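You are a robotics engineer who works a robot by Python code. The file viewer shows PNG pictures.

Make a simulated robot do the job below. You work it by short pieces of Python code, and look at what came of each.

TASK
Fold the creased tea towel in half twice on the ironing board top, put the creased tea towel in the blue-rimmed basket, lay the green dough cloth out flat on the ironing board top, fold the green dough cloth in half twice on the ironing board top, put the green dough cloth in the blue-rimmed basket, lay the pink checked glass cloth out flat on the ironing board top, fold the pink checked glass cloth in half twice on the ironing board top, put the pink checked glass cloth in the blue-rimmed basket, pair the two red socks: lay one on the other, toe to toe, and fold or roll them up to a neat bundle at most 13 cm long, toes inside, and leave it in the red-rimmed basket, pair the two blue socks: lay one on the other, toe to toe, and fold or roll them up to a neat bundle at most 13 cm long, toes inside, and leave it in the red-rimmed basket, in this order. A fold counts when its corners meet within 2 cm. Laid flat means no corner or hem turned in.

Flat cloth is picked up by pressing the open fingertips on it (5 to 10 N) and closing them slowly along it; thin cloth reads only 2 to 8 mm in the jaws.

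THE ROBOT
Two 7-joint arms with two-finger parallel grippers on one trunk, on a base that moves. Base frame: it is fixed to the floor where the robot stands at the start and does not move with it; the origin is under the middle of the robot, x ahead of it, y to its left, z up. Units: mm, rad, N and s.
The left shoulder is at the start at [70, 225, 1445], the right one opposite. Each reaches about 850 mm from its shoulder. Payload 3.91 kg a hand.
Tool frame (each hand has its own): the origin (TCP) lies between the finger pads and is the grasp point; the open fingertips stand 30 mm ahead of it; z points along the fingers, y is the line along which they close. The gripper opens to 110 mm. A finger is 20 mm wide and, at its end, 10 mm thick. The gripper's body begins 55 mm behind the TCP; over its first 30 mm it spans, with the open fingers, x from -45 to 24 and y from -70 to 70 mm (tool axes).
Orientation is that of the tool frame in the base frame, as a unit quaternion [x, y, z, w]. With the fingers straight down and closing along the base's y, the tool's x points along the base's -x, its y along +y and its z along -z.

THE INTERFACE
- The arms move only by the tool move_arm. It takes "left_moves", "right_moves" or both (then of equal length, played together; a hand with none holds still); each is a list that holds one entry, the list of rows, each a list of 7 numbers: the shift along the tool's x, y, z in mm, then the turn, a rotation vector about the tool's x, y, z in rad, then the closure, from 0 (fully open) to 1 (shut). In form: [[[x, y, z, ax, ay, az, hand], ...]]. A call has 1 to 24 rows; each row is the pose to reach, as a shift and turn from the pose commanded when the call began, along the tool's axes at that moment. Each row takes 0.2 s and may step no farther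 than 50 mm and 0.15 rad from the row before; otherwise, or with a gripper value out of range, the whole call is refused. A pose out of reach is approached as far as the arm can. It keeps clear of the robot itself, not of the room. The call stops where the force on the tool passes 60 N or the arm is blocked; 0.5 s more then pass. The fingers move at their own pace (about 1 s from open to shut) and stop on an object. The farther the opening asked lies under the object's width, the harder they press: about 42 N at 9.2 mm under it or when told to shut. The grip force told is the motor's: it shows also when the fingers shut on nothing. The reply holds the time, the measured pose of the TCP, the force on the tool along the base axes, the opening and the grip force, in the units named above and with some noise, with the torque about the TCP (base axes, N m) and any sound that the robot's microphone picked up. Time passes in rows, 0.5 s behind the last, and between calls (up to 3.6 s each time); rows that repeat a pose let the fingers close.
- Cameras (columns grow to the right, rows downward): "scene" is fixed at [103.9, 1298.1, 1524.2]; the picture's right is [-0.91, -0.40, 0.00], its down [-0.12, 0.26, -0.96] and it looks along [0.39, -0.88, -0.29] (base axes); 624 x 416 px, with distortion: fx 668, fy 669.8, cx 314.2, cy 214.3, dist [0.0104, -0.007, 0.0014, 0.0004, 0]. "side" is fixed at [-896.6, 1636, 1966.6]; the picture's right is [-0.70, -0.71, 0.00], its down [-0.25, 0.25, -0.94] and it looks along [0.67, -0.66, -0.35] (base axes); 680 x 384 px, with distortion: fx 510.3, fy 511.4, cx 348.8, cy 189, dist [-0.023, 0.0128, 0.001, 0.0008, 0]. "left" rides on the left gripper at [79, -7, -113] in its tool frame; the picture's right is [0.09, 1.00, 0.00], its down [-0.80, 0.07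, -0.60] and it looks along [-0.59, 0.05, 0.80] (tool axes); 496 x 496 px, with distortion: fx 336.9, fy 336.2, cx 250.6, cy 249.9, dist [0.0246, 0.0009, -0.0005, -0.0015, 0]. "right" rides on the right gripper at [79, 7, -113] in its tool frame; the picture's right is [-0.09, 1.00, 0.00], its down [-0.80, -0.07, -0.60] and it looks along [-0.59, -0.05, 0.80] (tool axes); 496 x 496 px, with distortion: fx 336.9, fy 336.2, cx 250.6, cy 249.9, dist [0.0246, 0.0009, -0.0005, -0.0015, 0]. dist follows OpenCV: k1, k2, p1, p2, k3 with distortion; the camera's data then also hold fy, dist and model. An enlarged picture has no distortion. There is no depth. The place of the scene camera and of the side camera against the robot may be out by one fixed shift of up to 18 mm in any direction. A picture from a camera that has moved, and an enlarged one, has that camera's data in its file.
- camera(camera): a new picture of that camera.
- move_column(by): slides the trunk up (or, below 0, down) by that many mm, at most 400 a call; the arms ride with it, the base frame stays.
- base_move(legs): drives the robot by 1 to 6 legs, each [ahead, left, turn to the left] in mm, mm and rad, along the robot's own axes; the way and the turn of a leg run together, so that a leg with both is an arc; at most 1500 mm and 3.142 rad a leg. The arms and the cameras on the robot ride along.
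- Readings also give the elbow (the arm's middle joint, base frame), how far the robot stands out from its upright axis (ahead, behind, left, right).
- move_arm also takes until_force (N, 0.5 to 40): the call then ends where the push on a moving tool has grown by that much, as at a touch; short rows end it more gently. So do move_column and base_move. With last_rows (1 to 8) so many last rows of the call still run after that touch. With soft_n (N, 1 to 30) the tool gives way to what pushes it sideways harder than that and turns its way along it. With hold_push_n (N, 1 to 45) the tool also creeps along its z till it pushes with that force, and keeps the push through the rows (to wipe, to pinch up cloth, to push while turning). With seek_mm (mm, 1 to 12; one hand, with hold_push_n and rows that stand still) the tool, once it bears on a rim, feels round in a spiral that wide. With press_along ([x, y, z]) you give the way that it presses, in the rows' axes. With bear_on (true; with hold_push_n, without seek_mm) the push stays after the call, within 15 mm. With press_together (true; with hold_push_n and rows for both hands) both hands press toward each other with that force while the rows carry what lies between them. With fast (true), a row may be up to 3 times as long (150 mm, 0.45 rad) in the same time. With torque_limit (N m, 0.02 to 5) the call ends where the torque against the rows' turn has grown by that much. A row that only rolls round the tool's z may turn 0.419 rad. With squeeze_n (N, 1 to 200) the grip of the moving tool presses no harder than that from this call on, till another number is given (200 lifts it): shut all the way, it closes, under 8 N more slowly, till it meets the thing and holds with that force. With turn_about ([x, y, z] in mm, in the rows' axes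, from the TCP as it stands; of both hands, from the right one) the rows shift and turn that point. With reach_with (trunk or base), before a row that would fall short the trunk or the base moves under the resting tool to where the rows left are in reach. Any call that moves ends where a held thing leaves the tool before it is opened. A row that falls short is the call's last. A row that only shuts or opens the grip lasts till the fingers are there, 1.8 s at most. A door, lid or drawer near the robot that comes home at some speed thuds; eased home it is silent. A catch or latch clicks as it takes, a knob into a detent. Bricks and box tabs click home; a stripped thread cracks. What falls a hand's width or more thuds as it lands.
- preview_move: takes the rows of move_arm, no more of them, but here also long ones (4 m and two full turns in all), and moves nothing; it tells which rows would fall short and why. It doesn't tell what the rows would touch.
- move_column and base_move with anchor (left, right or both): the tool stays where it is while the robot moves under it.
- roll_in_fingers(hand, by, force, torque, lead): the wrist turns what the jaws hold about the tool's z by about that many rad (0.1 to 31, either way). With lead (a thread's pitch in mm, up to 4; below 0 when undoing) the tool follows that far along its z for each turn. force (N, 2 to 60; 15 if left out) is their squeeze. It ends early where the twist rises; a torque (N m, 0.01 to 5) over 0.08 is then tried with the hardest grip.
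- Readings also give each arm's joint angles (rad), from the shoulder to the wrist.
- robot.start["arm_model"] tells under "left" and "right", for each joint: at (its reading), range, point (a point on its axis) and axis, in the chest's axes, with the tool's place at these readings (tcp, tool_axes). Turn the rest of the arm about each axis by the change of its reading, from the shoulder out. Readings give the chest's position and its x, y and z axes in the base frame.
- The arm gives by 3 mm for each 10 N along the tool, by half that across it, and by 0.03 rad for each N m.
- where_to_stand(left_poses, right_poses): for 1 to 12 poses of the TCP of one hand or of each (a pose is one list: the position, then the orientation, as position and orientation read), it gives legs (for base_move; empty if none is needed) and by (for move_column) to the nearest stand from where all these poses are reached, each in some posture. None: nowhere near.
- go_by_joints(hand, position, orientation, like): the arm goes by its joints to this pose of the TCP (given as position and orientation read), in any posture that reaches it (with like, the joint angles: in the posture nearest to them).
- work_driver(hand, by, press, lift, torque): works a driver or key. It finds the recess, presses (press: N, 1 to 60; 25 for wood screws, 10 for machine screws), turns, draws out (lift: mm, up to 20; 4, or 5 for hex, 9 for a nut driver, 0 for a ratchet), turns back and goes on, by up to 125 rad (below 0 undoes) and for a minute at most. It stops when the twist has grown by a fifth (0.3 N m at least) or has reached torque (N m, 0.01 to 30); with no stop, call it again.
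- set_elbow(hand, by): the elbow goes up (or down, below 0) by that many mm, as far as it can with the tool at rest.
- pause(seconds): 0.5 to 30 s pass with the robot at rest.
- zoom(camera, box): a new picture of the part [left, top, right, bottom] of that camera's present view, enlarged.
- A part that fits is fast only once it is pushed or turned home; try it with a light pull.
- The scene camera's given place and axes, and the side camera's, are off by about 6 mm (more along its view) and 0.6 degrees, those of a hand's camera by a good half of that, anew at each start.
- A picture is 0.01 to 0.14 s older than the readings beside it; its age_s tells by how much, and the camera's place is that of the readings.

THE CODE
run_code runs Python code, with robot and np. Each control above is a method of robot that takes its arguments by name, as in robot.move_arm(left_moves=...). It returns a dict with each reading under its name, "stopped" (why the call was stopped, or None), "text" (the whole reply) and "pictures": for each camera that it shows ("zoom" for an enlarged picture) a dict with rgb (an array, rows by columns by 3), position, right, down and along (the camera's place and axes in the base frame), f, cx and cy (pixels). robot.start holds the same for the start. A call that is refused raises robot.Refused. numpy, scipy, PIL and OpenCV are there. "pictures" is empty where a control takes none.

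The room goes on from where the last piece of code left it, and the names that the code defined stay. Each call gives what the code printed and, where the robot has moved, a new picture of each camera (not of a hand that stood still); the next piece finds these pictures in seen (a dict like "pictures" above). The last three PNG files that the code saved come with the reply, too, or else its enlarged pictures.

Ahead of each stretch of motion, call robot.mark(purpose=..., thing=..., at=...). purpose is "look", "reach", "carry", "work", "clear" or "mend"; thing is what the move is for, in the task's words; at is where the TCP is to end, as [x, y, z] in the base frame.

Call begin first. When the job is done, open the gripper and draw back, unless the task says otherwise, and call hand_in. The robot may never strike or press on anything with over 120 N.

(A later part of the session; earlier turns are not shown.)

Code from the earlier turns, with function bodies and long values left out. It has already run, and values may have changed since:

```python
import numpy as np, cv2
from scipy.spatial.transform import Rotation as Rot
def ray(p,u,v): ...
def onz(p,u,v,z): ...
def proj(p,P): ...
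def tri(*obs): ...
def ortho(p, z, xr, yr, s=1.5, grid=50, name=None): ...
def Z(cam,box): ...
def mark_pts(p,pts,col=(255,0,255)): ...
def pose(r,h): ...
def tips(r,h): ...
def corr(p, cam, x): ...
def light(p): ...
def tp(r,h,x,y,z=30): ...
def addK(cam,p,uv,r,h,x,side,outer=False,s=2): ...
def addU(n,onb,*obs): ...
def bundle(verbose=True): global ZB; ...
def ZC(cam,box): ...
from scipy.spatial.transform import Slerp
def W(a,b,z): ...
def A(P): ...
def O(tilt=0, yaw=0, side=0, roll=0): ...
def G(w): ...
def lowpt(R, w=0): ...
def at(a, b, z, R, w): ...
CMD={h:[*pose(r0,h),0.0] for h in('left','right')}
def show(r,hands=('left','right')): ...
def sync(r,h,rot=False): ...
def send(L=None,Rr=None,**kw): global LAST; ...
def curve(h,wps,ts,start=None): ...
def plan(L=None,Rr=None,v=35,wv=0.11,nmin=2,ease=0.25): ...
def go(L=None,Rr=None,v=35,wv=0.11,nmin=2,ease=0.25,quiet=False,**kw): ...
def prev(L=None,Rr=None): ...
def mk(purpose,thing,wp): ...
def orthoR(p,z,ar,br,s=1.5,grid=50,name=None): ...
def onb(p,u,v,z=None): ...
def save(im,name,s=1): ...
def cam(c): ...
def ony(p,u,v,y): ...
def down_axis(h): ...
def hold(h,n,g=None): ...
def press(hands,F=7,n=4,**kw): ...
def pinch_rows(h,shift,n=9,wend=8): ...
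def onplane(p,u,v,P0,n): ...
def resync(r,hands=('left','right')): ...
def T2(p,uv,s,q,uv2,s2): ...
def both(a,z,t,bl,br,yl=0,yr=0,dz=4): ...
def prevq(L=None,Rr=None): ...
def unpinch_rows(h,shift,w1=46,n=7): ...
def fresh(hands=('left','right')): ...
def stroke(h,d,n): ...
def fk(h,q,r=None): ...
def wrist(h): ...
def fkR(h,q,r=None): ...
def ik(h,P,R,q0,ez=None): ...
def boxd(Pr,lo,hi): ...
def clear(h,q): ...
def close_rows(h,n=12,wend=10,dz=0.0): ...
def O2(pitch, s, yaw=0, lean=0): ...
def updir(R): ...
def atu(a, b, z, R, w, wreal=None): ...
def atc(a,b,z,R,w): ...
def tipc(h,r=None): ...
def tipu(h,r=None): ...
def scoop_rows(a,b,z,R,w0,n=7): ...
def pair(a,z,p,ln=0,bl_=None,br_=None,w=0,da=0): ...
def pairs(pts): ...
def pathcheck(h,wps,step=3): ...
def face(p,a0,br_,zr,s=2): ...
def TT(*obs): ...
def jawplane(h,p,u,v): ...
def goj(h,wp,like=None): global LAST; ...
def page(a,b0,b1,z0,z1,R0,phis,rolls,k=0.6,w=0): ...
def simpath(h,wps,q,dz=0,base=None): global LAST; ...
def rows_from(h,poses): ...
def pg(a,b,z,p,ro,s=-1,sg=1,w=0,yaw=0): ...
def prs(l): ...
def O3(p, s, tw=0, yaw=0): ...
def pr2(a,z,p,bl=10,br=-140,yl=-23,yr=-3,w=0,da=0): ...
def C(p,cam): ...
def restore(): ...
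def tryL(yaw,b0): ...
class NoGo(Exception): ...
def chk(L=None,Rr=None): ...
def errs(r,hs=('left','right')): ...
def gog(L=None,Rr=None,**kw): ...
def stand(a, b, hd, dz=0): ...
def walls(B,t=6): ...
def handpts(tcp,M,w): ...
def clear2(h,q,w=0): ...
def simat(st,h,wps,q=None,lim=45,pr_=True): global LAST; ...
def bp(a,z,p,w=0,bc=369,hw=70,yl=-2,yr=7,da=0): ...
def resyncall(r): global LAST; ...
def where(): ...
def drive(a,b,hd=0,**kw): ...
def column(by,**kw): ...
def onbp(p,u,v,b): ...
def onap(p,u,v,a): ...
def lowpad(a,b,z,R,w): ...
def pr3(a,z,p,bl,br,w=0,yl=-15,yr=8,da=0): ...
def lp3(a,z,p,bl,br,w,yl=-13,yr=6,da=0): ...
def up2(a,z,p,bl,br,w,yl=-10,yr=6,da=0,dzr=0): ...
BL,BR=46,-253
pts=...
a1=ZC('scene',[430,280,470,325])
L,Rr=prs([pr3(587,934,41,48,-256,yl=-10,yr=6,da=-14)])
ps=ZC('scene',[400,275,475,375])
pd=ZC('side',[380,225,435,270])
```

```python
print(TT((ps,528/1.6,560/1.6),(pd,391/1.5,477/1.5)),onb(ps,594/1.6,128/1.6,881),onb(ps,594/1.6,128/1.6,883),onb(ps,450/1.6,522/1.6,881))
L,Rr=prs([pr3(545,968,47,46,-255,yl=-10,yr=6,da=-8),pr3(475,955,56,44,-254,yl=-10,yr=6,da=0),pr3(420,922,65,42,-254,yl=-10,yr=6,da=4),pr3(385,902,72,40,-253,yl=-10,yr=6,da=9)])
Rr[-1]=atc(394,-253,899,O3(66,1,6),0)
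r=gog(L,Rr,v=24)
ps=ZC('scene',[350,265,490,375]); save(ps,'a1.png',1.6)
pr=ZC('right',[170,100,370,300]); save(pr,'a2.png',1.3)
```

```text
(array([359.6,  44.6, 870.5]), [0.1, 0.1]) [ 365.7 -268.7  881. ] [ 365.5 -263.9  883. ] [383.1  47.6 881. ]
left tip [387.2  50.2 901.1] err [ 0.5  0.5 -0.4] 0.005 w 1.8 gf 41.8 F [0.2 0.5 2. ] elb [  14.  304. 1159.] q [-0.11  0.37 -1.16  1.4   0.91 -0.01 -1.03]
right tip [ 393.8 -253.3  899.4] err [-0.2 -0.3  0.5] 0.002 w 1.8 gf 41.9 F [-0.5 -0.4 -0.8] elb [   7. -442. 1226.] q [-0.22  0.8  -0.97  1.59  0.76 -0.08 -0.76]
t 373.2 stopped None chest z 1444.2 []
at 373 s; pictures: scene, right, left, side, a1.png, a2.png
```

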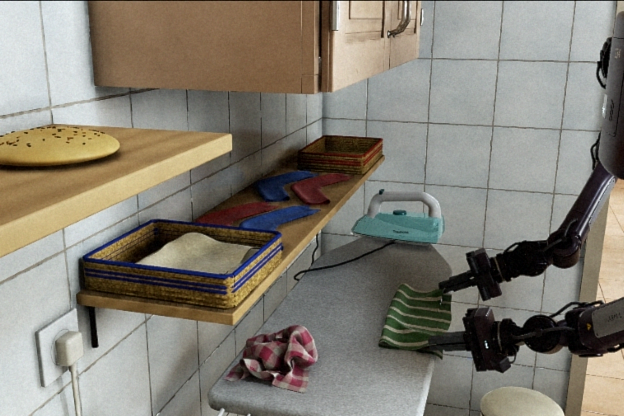

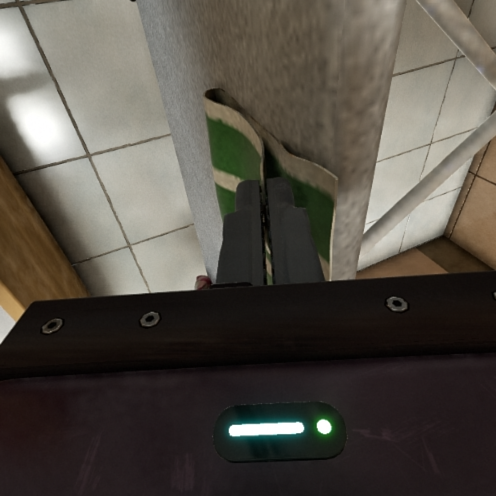

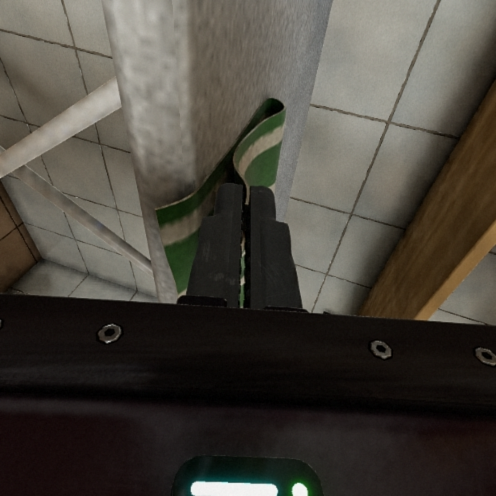

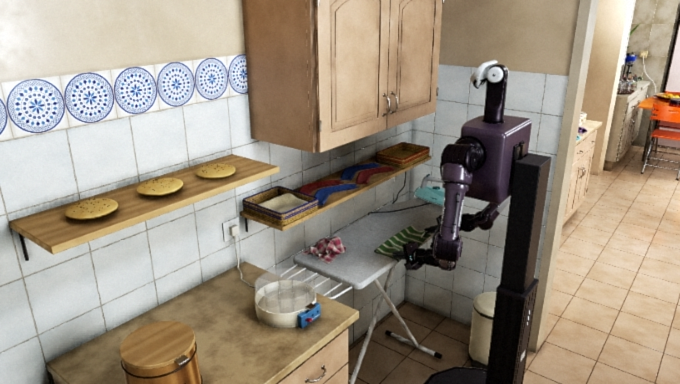

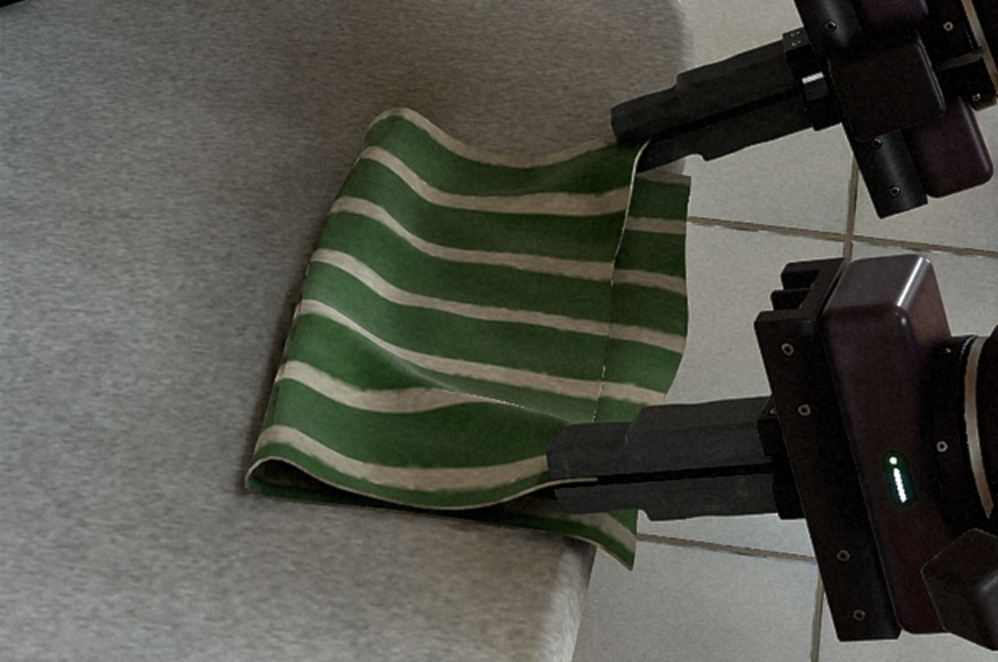

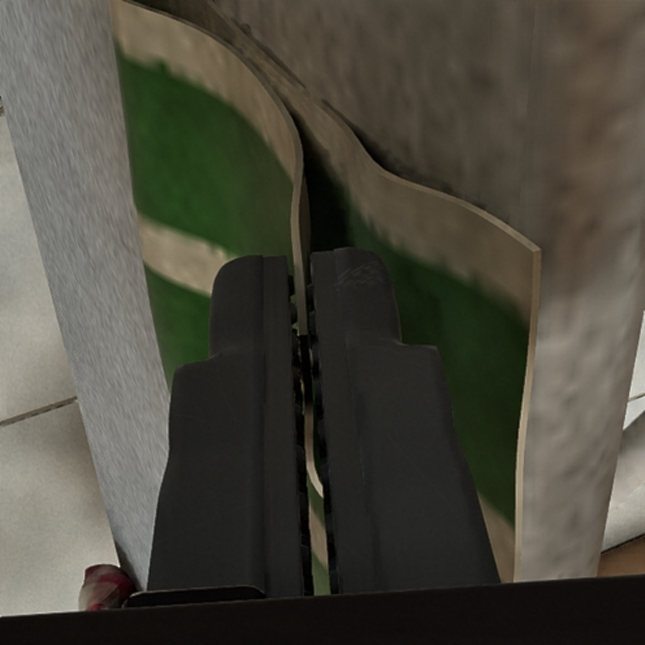

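```python
pl=cam('left')
print('BR',TT((ps,691/1.6,177/1.6),(pr,540/1.3,250/1.3)),'BL',TT((ps,632/1.6,570/1.6),(pl,156,209)))
fresh(); R1=CMD['right'][1]
r=send(None,[atc(394,-254,z,R1,0) for z in(896,893,891,889.5,888,886.5)],until_force=5); show(r,['right']); print(tipc('right'))
```

```text
BR (array([ 365.9, -272.4,  879.4]), [0.2, 0.2]) BL (array([359. ,  48.6, 873.2]), [0.9, 0.9])
right tip [ 395.  -254.1  891.5] err [0. 0. 0.] 0.009 w 1.8 gf 41.7 F [-0.2 -0.7  0.3] elb [   7. -436. 1220.] q [-0.21  0.77 -0.97  1.54  0.77 -0.05 -0.76]
t 375.1 stopped stopped in row 6 (right hand): the force on the tool changed by as much as was asked; the commanded pose now lies on the row's line, as far along as the tool got chest z 1444.2 []
[ 395.  -254.1  891.5]
at 375 s; pictures: scene, right, side
```

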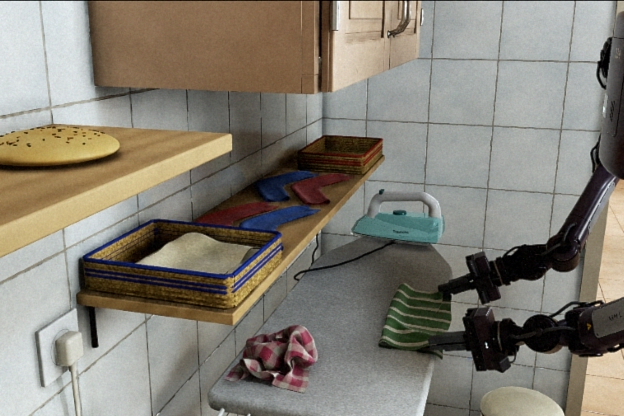

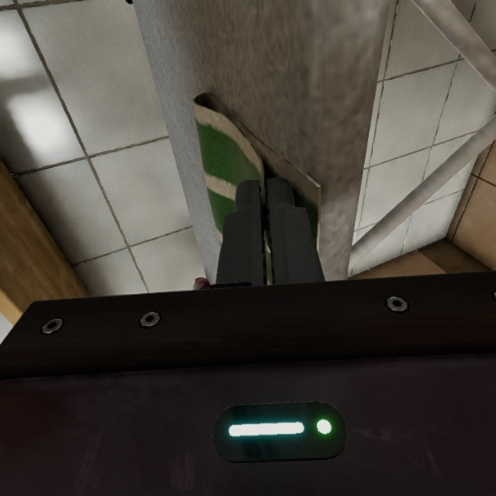

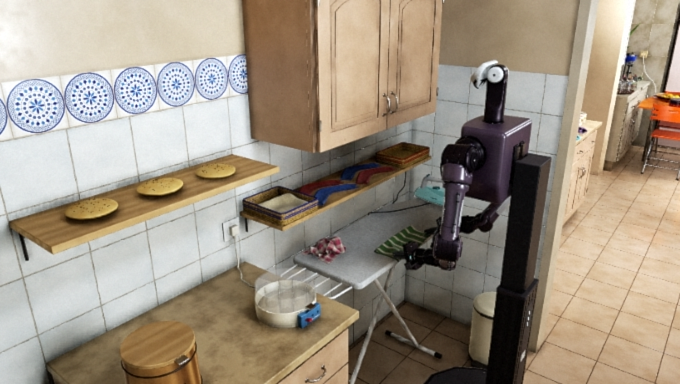

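```python
rows=[atc(395,-254,889.8,R1,0),atc(391,-254,889.8,R1,0),atc(386,-254,889.8,R1,0),atc(381.5,-254,889.8,R1,0),atc(381.5,-254,889.8,R1,0),atc(381,-255,896,R1,0)]
r=send(None,rows)
L,Rr=prs([pr3(369,895,80,37.5,-262,yl=-10,yr=6,da=0)])
r=gog(L,Rr,v=10)
ps=ZC('scene',[410,280,480,375]); save(ps,'a1.png',1.6)
pr=ZC('right',[200,130,360,290]); save(pr,'a2.png',1.3)
pl=ZC('left',[150,130,310,290]); save(pl,'a3.png',1.3)
```

```text
left tip [368.2  37.7 894.6] err [-0.8  0.3 -0.3] 0.006 w 1.8 gf 41.9 F [-0.3  1.5  1.6] elb [   7.  277. 1152.] q [-0.13  0.28 -1.18  1.2   1.02  0.21 -0.98]
right tip [ 368.8 -261.4  894.4] err [-0.1  0.6 -0.5] 0.007 w 1.8 gf 42.0 F [-0.6  0.1 -0.7] elb [ -10. -404. 1199.] q [-0.26  0.64 -0.97  1.31  0.99  0.27 -0.72]
t 377.8 stopped None chest z 1444.2 []
at 378 s; pictures: scene, right, left, side, a1.png, a2.png, a3.png
```

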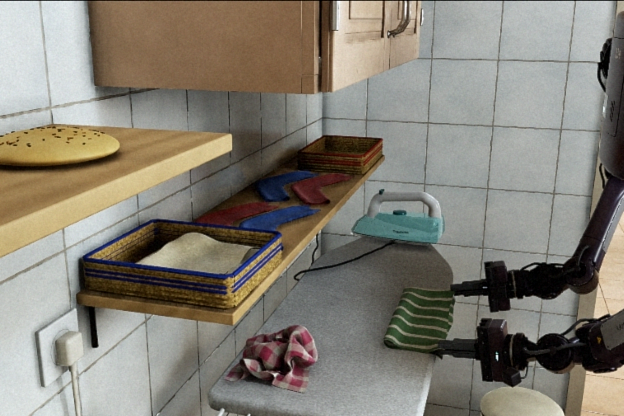

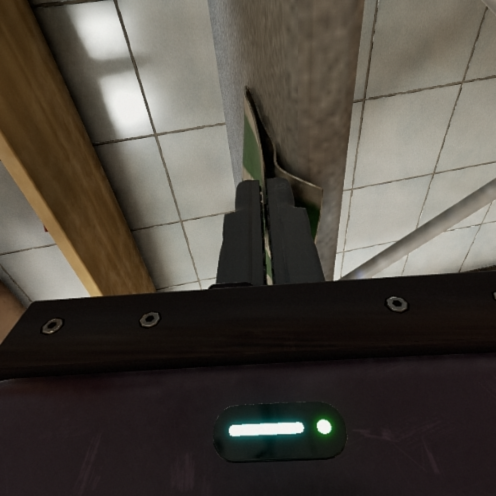

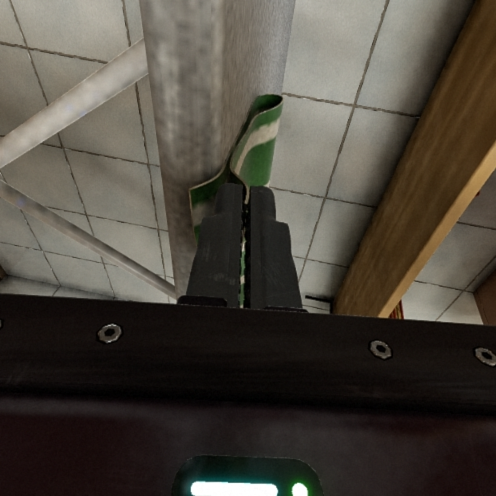

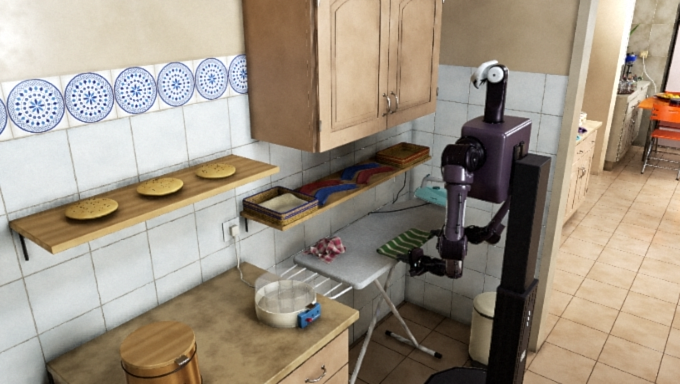

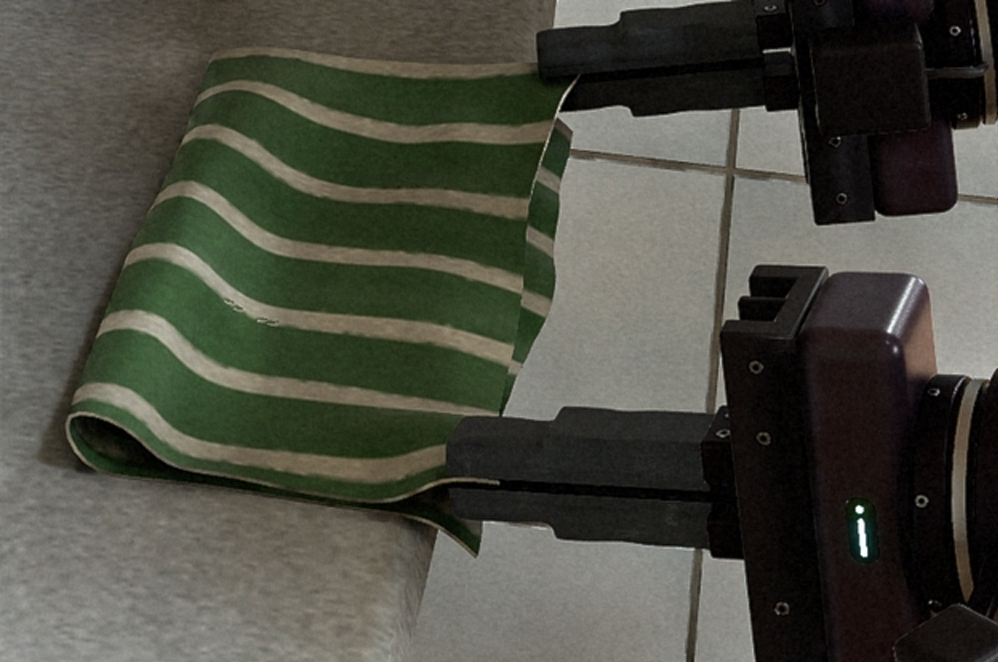

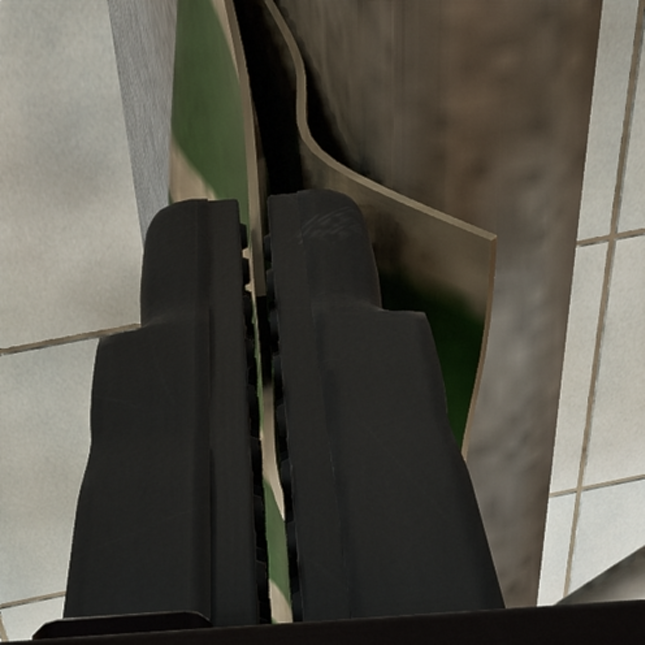

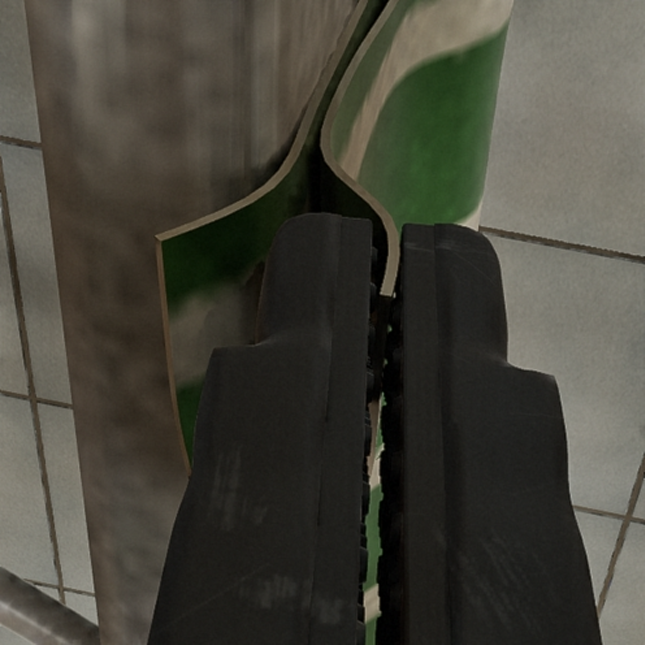

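```python
print('BR',TT((ps,571/1.6,131/1.6),(pr,495/1.3,237/1.3)),'TR',jawplane('right',pr,258/1.3,295/1.3))
print('BL',TT((ps,476/1.6,557/1.6),(pl,157/1.3,237/1.3)),'TL',TT((ps,499/1.6,482/1.6),(pl,386/1.3,295/1.3)))
print([onbp(pr,u/1.3,v/1.3,-271) for u,v in((495,237),(400,195),(320,155),(300,110))])
print([onbp(pl,u/1.3,v/1.3,48.5) for u,v in((157,237),(230,208),(285,175),(320,95))])
print([onbp(pl,u/1.3,v/1.3,48.5) for u,v in((386,295),(392,240),(365,198),(326,150),(345,70))])
```

```text
BR (array([ 356.9, -269.5,  870.2]), [0.2, 0.2]) TR [ 288.  -316.5  908.9]
BL (array([359.6,  48.4, 872.3]), [0.5, 0.5]) TL (array([354.4,  50.9, 897.8]), [0.4, 0.4])
[array([ 355. , -271. ,  871.2]), array([ 366.7, -271. ,  878.3]), array([ 378.6, -271. ,  884.6]), array([ 390.3, -271. ,  884.2])]
[array([359.2,  48.5, 872.9]), array([366.4,  48.5, 878.6]), array([374.3,  48.5, 882.7]), array([391.7,  48.5, 882.6])]
[array([357. ,  48.5, 897.8]), array([366.2,  48.5, 896.5]), array([372.8,  48.5, 892.2]), array([380.5,  48.5, 885.9]), array([398.3,  48.5, 884.2])]
at 378 s; pictures: none, as the robot has not moved
```

```python
fresh()
RLc,RRc=CMD['left'][1],CMD['right'][1]
mk('clear','green dough cloth',atc(330,150,895,RLc,30))
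L=[lowpad(368,37.5,894.5,RLc,8),lowpad(368,37.5,894.5,RLc,14),lowpad(368,37.5,894.5,RLc,14),lowpad(367,46,894.5,RLc,14),lowpad(366,58,894.5,RLc,14),lowpad(364,70,894.5,RLc,14),lowpad(355,82,894.5,RLc,14),lowpad(340,92,894,RLc,14)]
Rr=[lowpad(368,-262,894.5,RRc,8),lowpad(368,-262,894.5,RRc,14),lowpad(368,-262,894.5,RRc,14),lowpad(367,-270,894.5,RRc,14),lowpad(366,-282,894.5,RRc,14),lowpad(364,-292,894.5,RRc,14),lowpad(350,-296,894.5,RRc,14),lowpad(330,-290,894,RRc,14)]
chk(L,Rr); r=send(L,Rr); show(r)
ps=ZC('scene',[375,275,475,375]); save(ps,'a1.png',1.6)
pr=ZC('right',[200,130,360,290]); save(pr,'a2.png',1.3)
pl=ZC('left',[150,130,310,290]); save(pl,'a3.png',1.3)
```

```text
left tip [340.8  91.4 901. ] err [-0.4 -0.5  0.2] 0.006 w 13.9 gf 0.0 F [-0.5  0.2  3. ] elb [ -13.  322. 1169.] q [-0.21  0.44 -1.16  1.33  1.04  0.23 -0.94]
right tip [ 331.1 -290.1  900.9] err [-0.1 -0.1 -0.1] 0.007 w 13.9 gf 0.0 F [-1.3 -0.8  0. ] elb [ -29. -419. 1215.] q [-0.36  0.7  -0.95  1.34  1.05  0.32 -0.67]
t 380.4 stopped None chest z 1444.2 []
at 380 s; pictures: scene, right, left, side, a1.png, a2.png, a3.png
```

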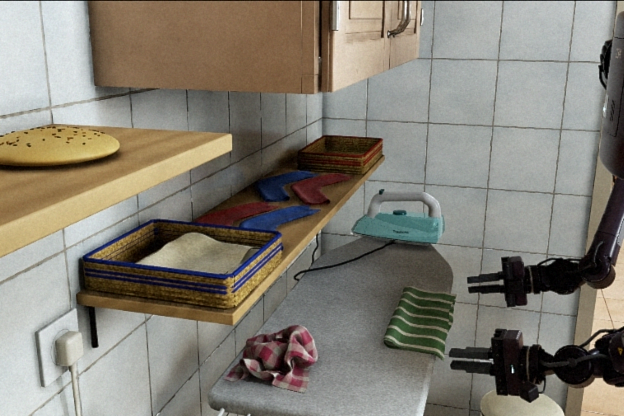

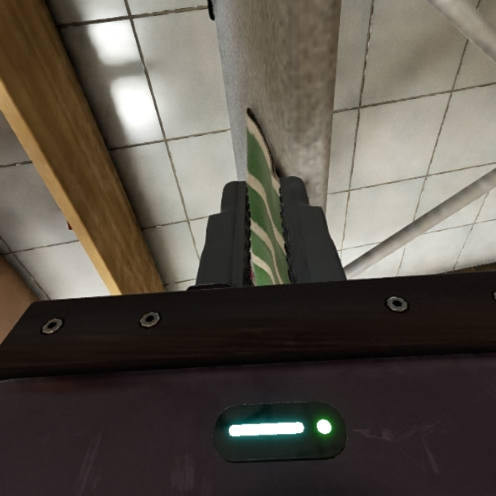

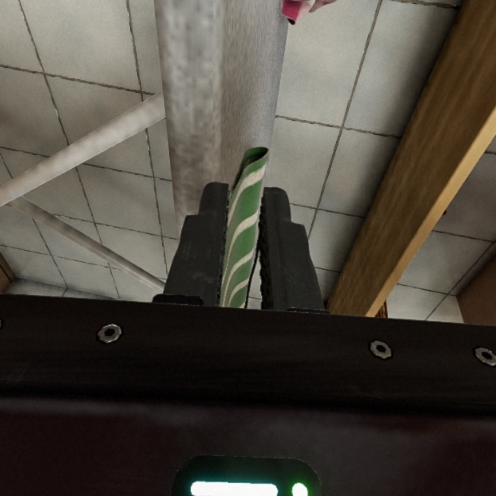

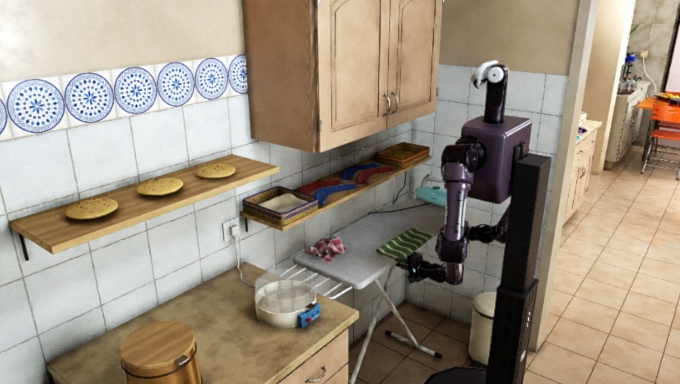

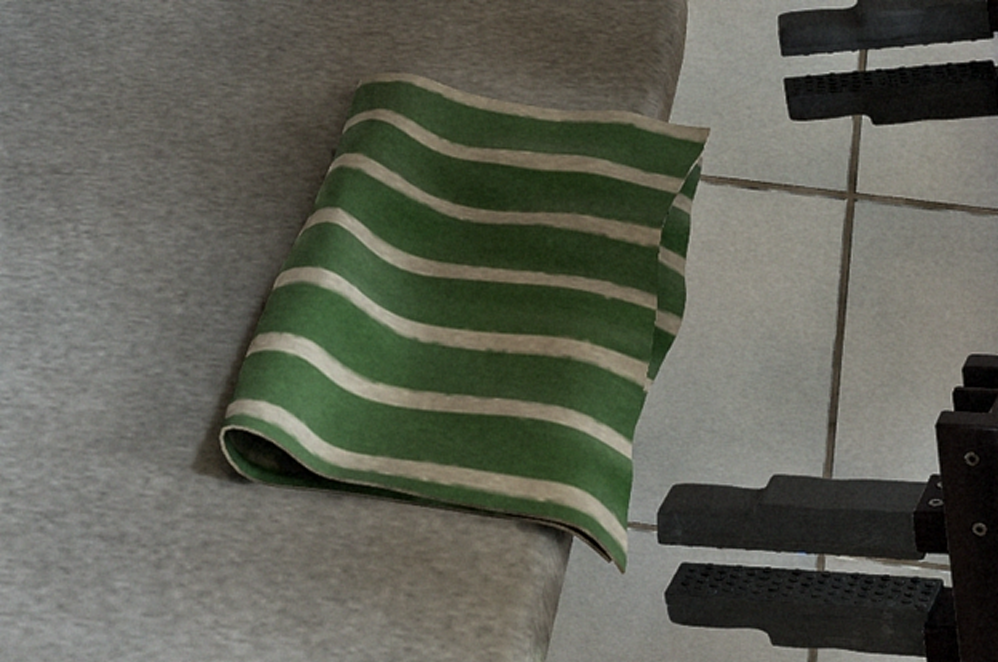

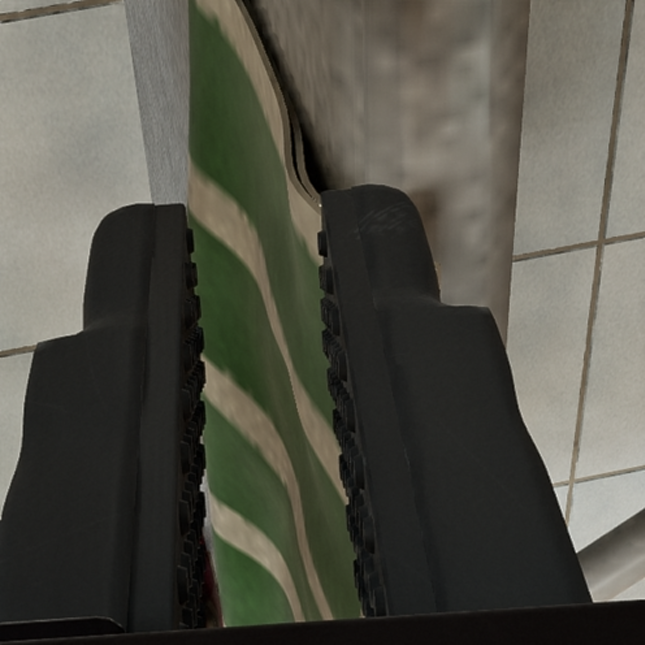

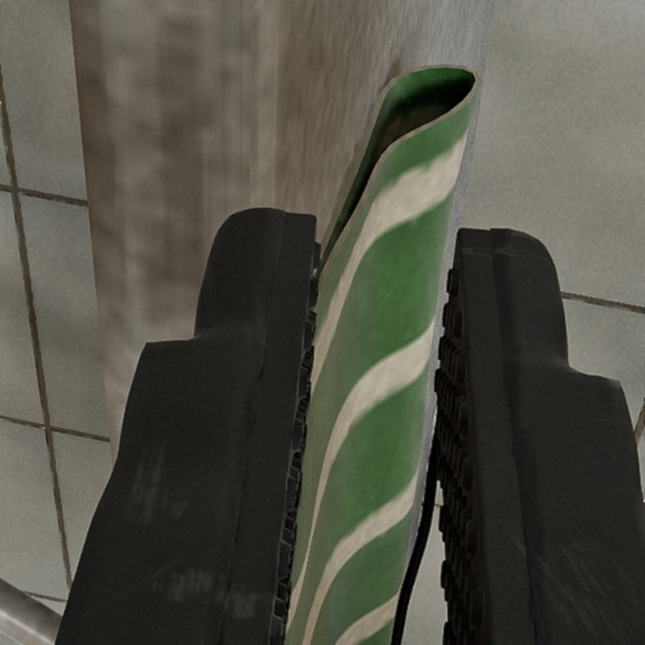

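```python
print(onb(ps,709/1.6,129/1.6,878))
fresh()
Rs0=O2(85,-1,0)
def rollpath(R0,R1,ang,n): # extra roll about tool z by ang while slerping R0 -> R1*roll(-ang)
    Re=R1*Rot.from_euler('z',-ang,degrees=True); sl=Slerp([0,1],Rot.concatenate([R0,Re]))
    return [sl(t)*Rot.from_euler('z',ang*t,degrees=True) for t in np.arange(1,n+1)/n]
Rs=rollpath(CMD['right'][1],Rs0,180,6)
ptsr=[(318,-283,897,25),(310,-275,892,35),(308,-268,887,45),(310,-262,882,50),(320,-259,878,50),(340,-258,876,50)]
w1=[atc(a,b,z,R,w) for (a,b,z,w),R in zip(ptsr,Rs)]+[atc(366.5,-258,876,Rs0,50)]
q=simat(None,'right',w1)
turn=[pg(366,-257,890,85,0),pg(368,-249,918,86,15),pg(380,-213,970,88,45),pg(395,-158,1005,91,72),pg(408,-100,1015,92,98),pg(418,-47,997,93,118,yaw=2),pg(420,-3,964,90,135,yaw=4),pg(418,24,930,84,155,yaw=6),pg(395,36,910,77,172,yaw=6),pg(372,38,899,77,180,yaw=5)]
simat(None,'right',turn,q)
Lw=[atc(325,170,895,O2(84,-1,-10),50)]
print(prevq(Lw*7,w1)); print(prevq(Lw*17,w1+turn))
```

```text
[ 354.8 -278.2  878. ]
   r 0.0 [-0.43, 0.62, -0.85, 1.33, 1.0, 0.39, -0.21] el [-51.0, -403.0, 1209.0] wr [102.0, -302.0, 932.0] {}
   r 0.0 [-0.49, 0.53, -0.73, 1.32, 0.94, 0.48, 0.24] el [-70.0, -382.0, 1203.0] wr [93.0, -290.0, 924.0] {}
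   r 0.0 [-0.53, 0.44, -0.61, 1.3, 0.84, 0.56, 0.67] el [-84.0, -358.0, 1197.0] wr [90.0, -279.0, 916.0] {}
   r 0.0 [-0.56, 0.34, -0.48, 1.29, 0.71, 0.64, 1.09] el [-95.0, -332.0, 1192.0] wr [92.0, -270.0, 908.0] {}
   r 0.0 [-0.56, 0.25, -0.35, 1.27, 0.56, 0.7, 1.5] el [-99.0, -308.0, 1186.0] wr [101.0, -263.0, 900.0] {}
   r 0.0 [-0.53, 0.16, -0.23, 1.25, 0.39, 0.73, 1.89] el [-93.0, -285.0, 1178.0] wr [121.0, -258.0, 895.0] {'board': 34}
   r 0.0 [-0.47, 0.16, -0.23, 1.23, 0.37, 0.7, 1.88] el [-77.0, -285.0, 1171.0] wr [147.0, -258.0, 895.0] {'board': 8}
   r 0.0 [-0.51, 0.18, -0.23, 1.31, 0.38, 0.66, 1.88] el [-87.0, -289.0, 1176.0] wr [147.0, -257.0, 909.0] {'board': 7}
   r 0.0 [-0.55, 0.23, -0.3, 1.42, 0.47, 0.6, 1.65] el [-96.0, -303.0, 1184.0] wr [149.0, -249.0, 933.0] {'board': 27}
   r 0.0 [-0.56, 0.3, -0.45, 1.6, 0.62, 0.47, 1.11] el [-97.0, -320.0, 1189.0] wr [160.0, -213.0, 978.0] {}
   r 0.0 [-0.47, 0.28, -0.62, 1.63, 0.75, 0.42, 0.58] el [-78.0, -311.0, 1177.0] wr [175.0, -158.0, 1001.0] {}
   r 0.0 [-0.36, 0.2, -0.77, 1.56, 0.86, 0.39, 0.08] el [-51.0, -285.0, 1161.0] wr [188.0, -100.0, 1007.0] {}
   r 0.0 [-0.24, 0.09, -0.87, 1.35, 0.93, 0.43, -0.22] el [-19.0, -251.0, 1150.0] wr [198.0, -55.0, 985.0] {}
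   r 0.0 [-0.15, -0.02, -0.93, 1.14, 0.97, 0.41, -0.46] el [5.0, -219.0, 1146.0] wr [201.0, -18.0, 964.0] {'board': 43}
   r 0.0 [-0.09, -0.06, -1.01, 1.02, 0.98, 0.3, -0.75] el [23.0, -205.0, 1146.0] wr [200.0, 1.0, 953.0] {'board': 36}
   r 0.0 [-0.1, -0.05, -1.09, 1.05, 1.01, 0.15, -1.04] el [20.0, -208.0, 1146.0] wr [182.0, 14.0, 959.0] {'board': 19}
   r 0.0 [-0.11, -0.08, -1.13, 0.97, 1.08, 0.18, -1.13] el [14.0, -197.0, 1148.0] wr [158.0, 19.0, 948.0] {'board': 10}
ok
ok
at 380 s; pictures: scene, side
```

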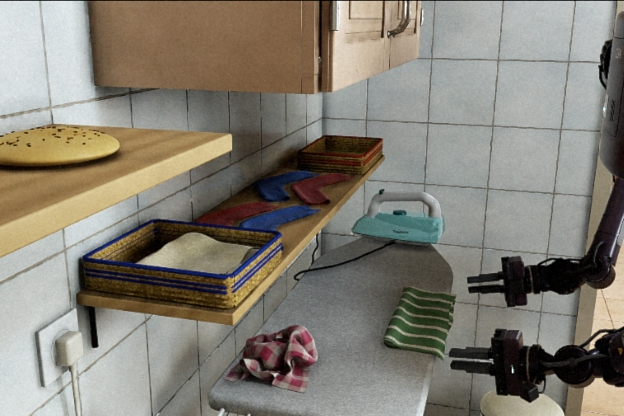

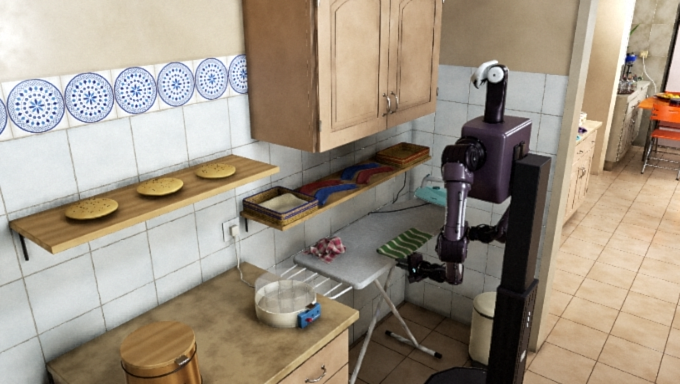

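```python
w1=[atc(a,b-3,z,R,w) for (a,b,z,w),R in zip(ptsr,Rs)]+[atc(366.5,-262,876,Rs0,50)]
mk('reach','green dough cloth',w1[-1])
r=gog(Lw,w1,v=25,wv=0.135)
ps=ZC('scene',[425,275,475,320]); save(ps,'a1.png',1.5)
pr=ZC('right',[160,90,360,290]); save(pr,'a2.png',1.3)
```

```text
Traceback (most recent call last):
  File "code163", line 3, in <module>
    r=gog(Lw,w1,v=25,wv=0.135)
  File "code113", line 7, in gog
    chk(L,Rr); r=go(L,Rr,**kw); hs=[h for h,w in(('left',L),('right',Rr)) if w]
    ~~~^^^^^^
  File "code113", line 3, in chk
    ok=prevq(L,Rr)
  File "code26", line 7, in prevq
    t=robot.preview_move(**args)['text']
      ~~~~~~~~~~~~~~~~~~^^^^^^^^
Refused: give rows for one hand, or as many for the one as for the other
at 380 s; pictures: none, as the robot has not moved
```

```python
def chk(L=None,Rr=None):
    if L and Rr and len(L)!=len(Rr):
        n=max(len(L),len(Rr)); f_=lambda w:[w[min(len(w)-1,int(np.ceil((i+1)*len(w)/n))-1)] for i in range(n)]; L,Rr=f_(L),f_(Rr)
    ok=prevq(L,Rr)
    if ok!='ok': raise NoGo(ok)
r=gog(Lw,w1,v=25,wv=0.135)
ps=ZC('scene',[425,275,475,320]); save(ps,'a1.png',1.5)
pr=ZC('right',[160,90,360,290]); save(pr,'a2.png',1.3)
```

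```text
left tip [326.3 169.5 895.5] err [ 1.3 -0.5  0.5] 0.006 w 49.7 gf 0.1 F [-1.   1.2  1.4] elb [ -22.  347. 1183.] q [-0.26  0.52 -1.1   1.24  1.1   0.39 -0.79]
right tip [ 366.2 -262.   876.2] err [-0.3 -0.1  0.2] 0.007 w 49.7 gf 0.0 F [-0.8 -1.  -0.9] elb [ -74. -292. 1173.] q [-0.47  0.2  -0.27  1.22  0.44  0.7   1.95]
t 388.2 stopped None chest z 1444.3 []
at 388 s; pictures: scene, right, left, side, a1.png, a2.png
```

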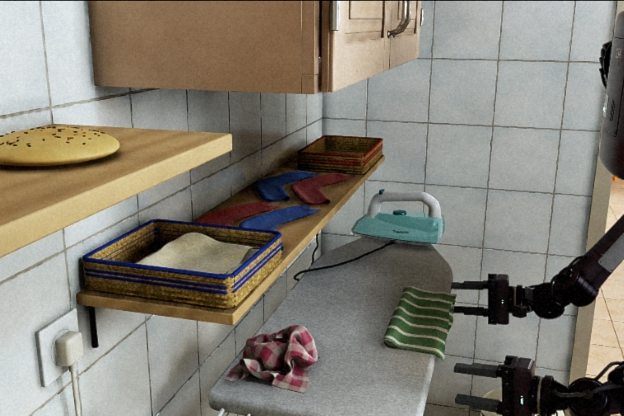

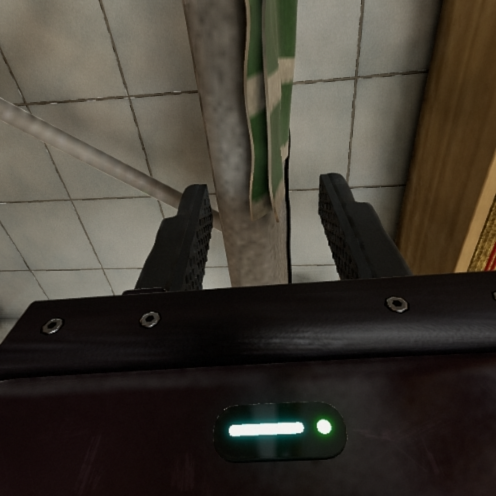

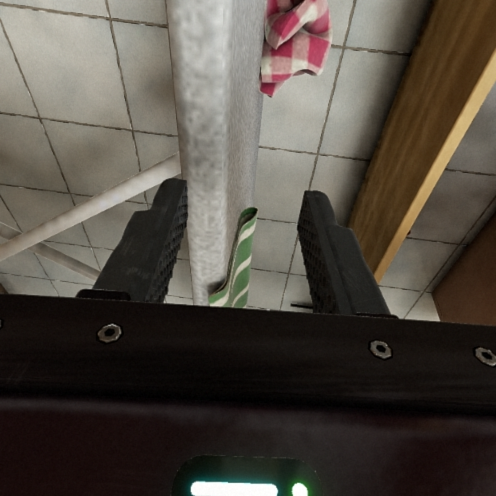

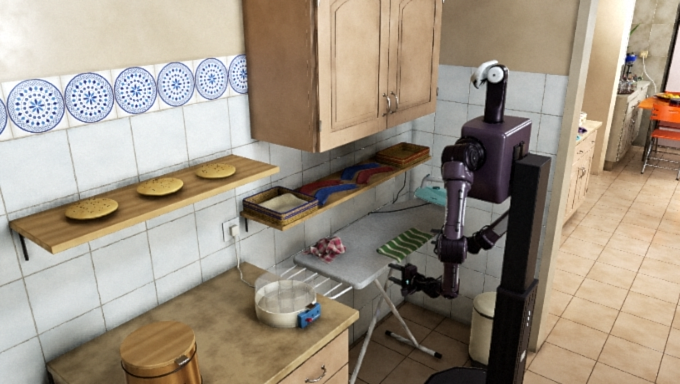

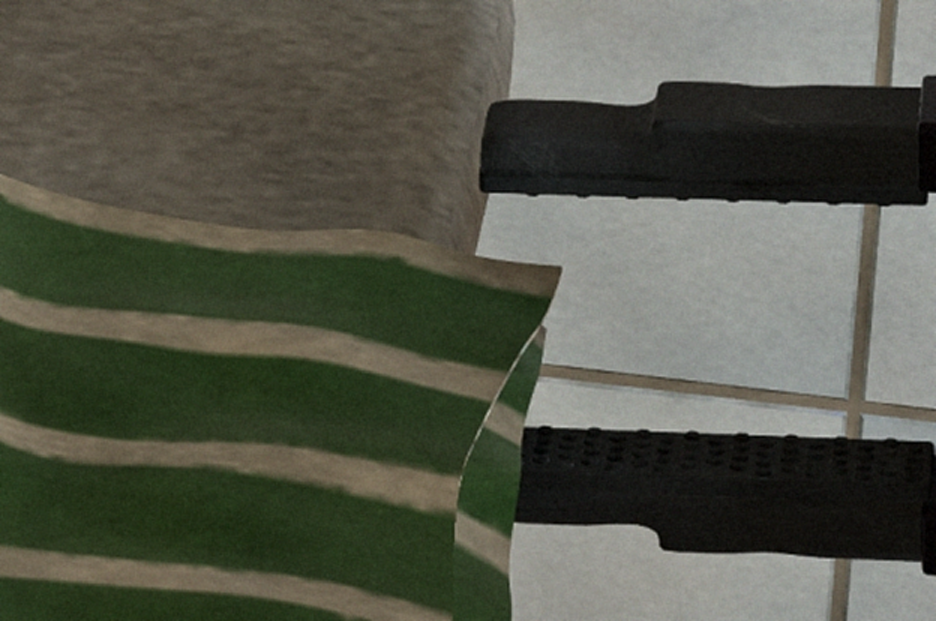

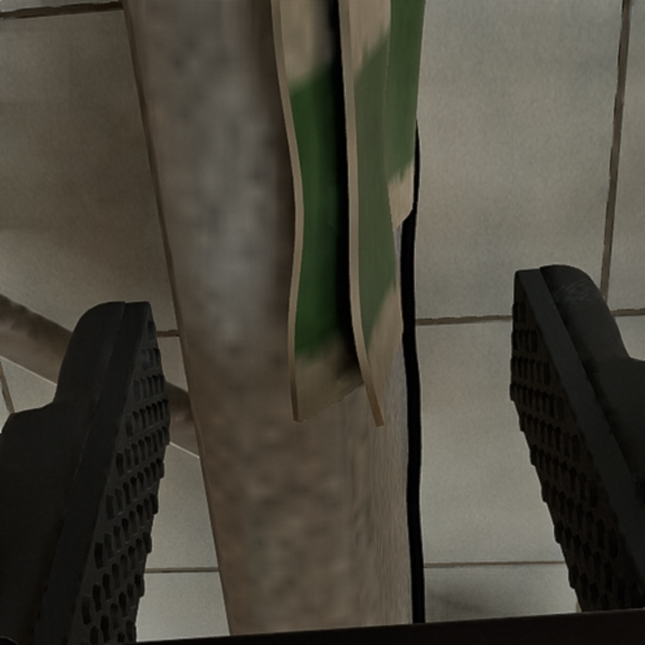

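```python
print(TT((ps,562/1.5,268/1.5),(pr,382/1.3,426/1.3)),TT((ps,546/1.5,328/1.5),(pr,298/1.3,421/1.3)))
fresh(['right'])
rows=[lowpad(366,-262,z,Rs0,w) for z,w in((860,42),(868,34),(875,26),(881,14),(882,0),(882,0),(882,0))]
r=send(None,rows); show(r,['right'])
ps=ZC('scene',[425,275,475,320]); save(ps,'a1.png',1.5)
pr=ZC('right',[190,120,330,260]); save(pr,'a2.png',1.3)
pl=ZC('left',[170,190,290,310]); save(pl,'a3.png',1.3)
```

```text
(array([ 353.6, -267.2,  883.9]), [1.0, 1.0]) (array([ 355.7, -267.3,  872. ]), [0.8, 0.8])
right tip [ 365.7 -262.4  882.6] err [-0.3 -0.4  0.6] 0.005 w 2.4 gf 42.2 F [-0.1 -0.5  0.3] elb [ -79. -296. 1175.] q [-0.49  0.21 -0.27  1.26  0.43  0.68  1.94]
t 390.1 stopped None chest z 1444.4 []
at 390 s; pictures: scene, right, side, a1.png, a2.png, a3.png
```

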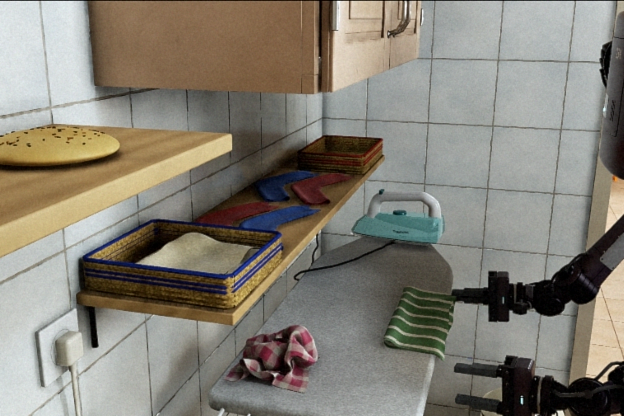

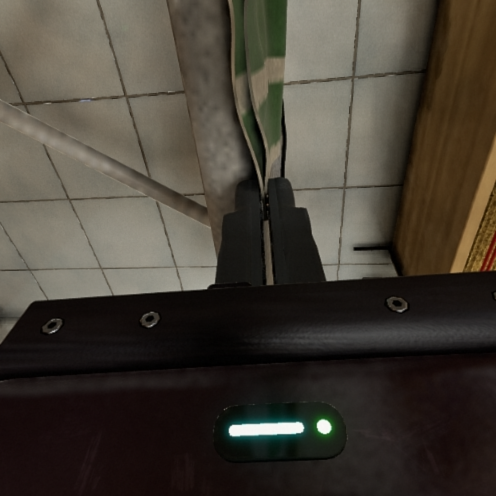

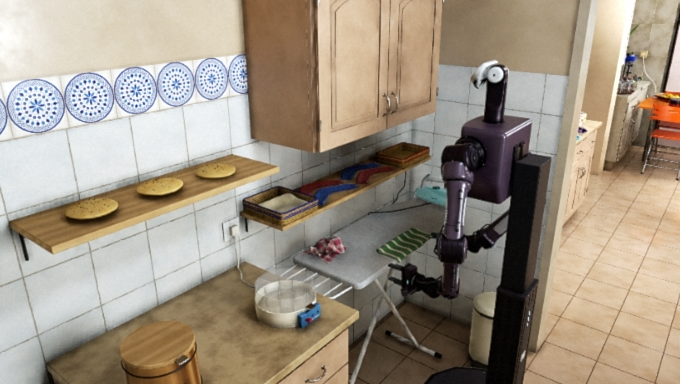

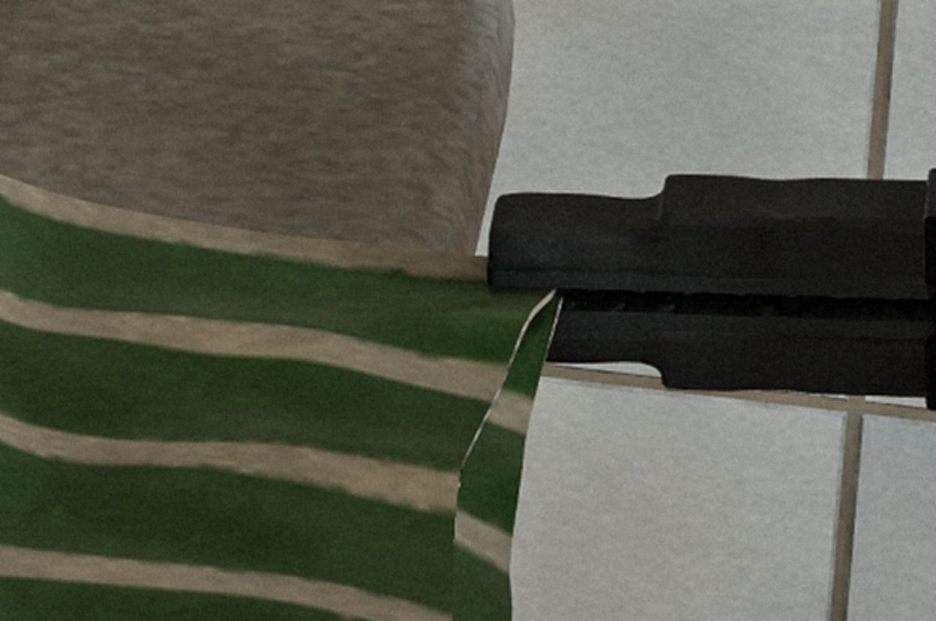

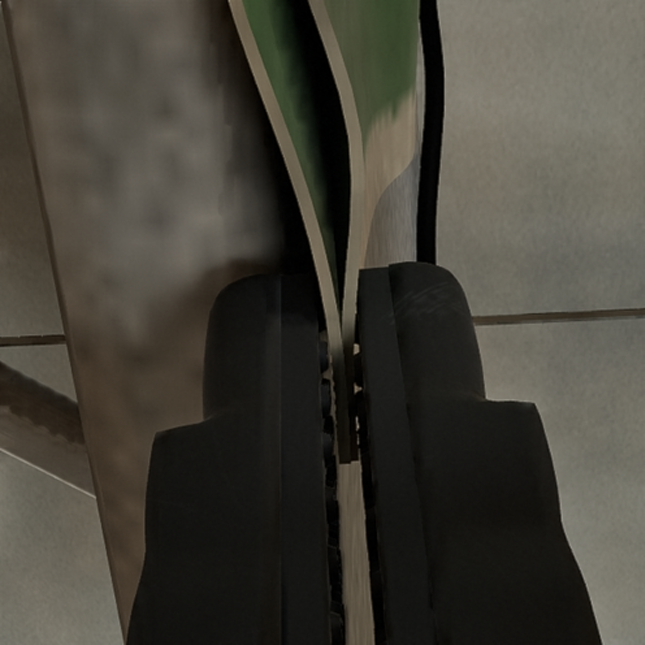

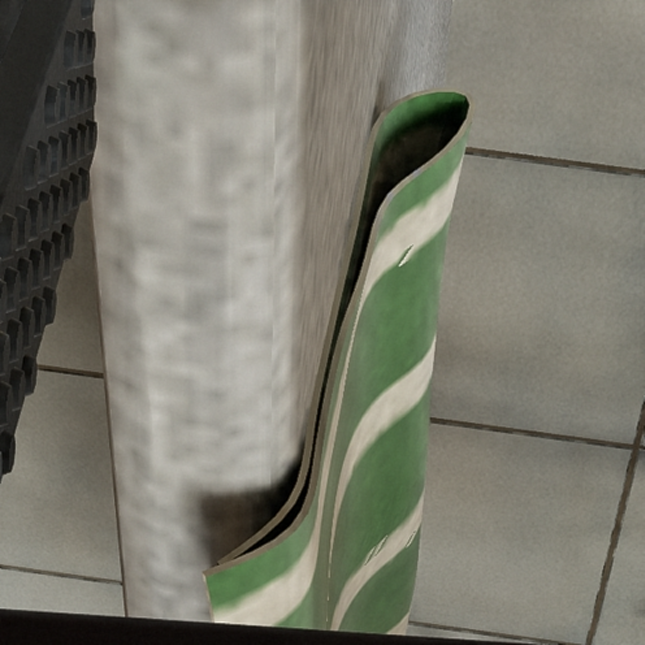

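```python
turn=[pg(366,-260,892,85,2),pg(368,-251,918,86,15),pg(380,-214,970,88,45),pg(395,-158,1005,91,72),pg(408,-100,1016,92,98),pg(418,-45,998,93,118,yaw=2),pg(420,1,965,90,135,yaw=4),pg(418,30,931,84,155,yaw=6),pg(397,42,911,77,172,yaw=6),pg(378,44,902,77,180,yaw=5)]
mk('work','green dough cloth',turn[-1])
r=gog(None,turn,v=24,wv=0.125)
ps=ZC('scene',[360,280,480,380]); save(ps,'a1.png',1.6)
pd=ZC('side',[360,212,440,272]); save(pd,'a2.png',1.4)
pl=ZC('left',[150,170,310,330]); save(pl,'a3.png',1.3)
```

```text
right tip [378.   43.4 902.3] err [ 0.  -0.5  0.4] 0.006 w 2.2 gf 41.2 F [-0.8  0.3 -1.7] elb [  24. -196. 1147.] q [-0.09 -0.08 -1.18  0.96  1.11  0.13 -1.11]
t 397.8 stopped None chest z 1444.2 []
at 398 s; pictures: scene, right, side, a1.png, a2.png, a3.png
```

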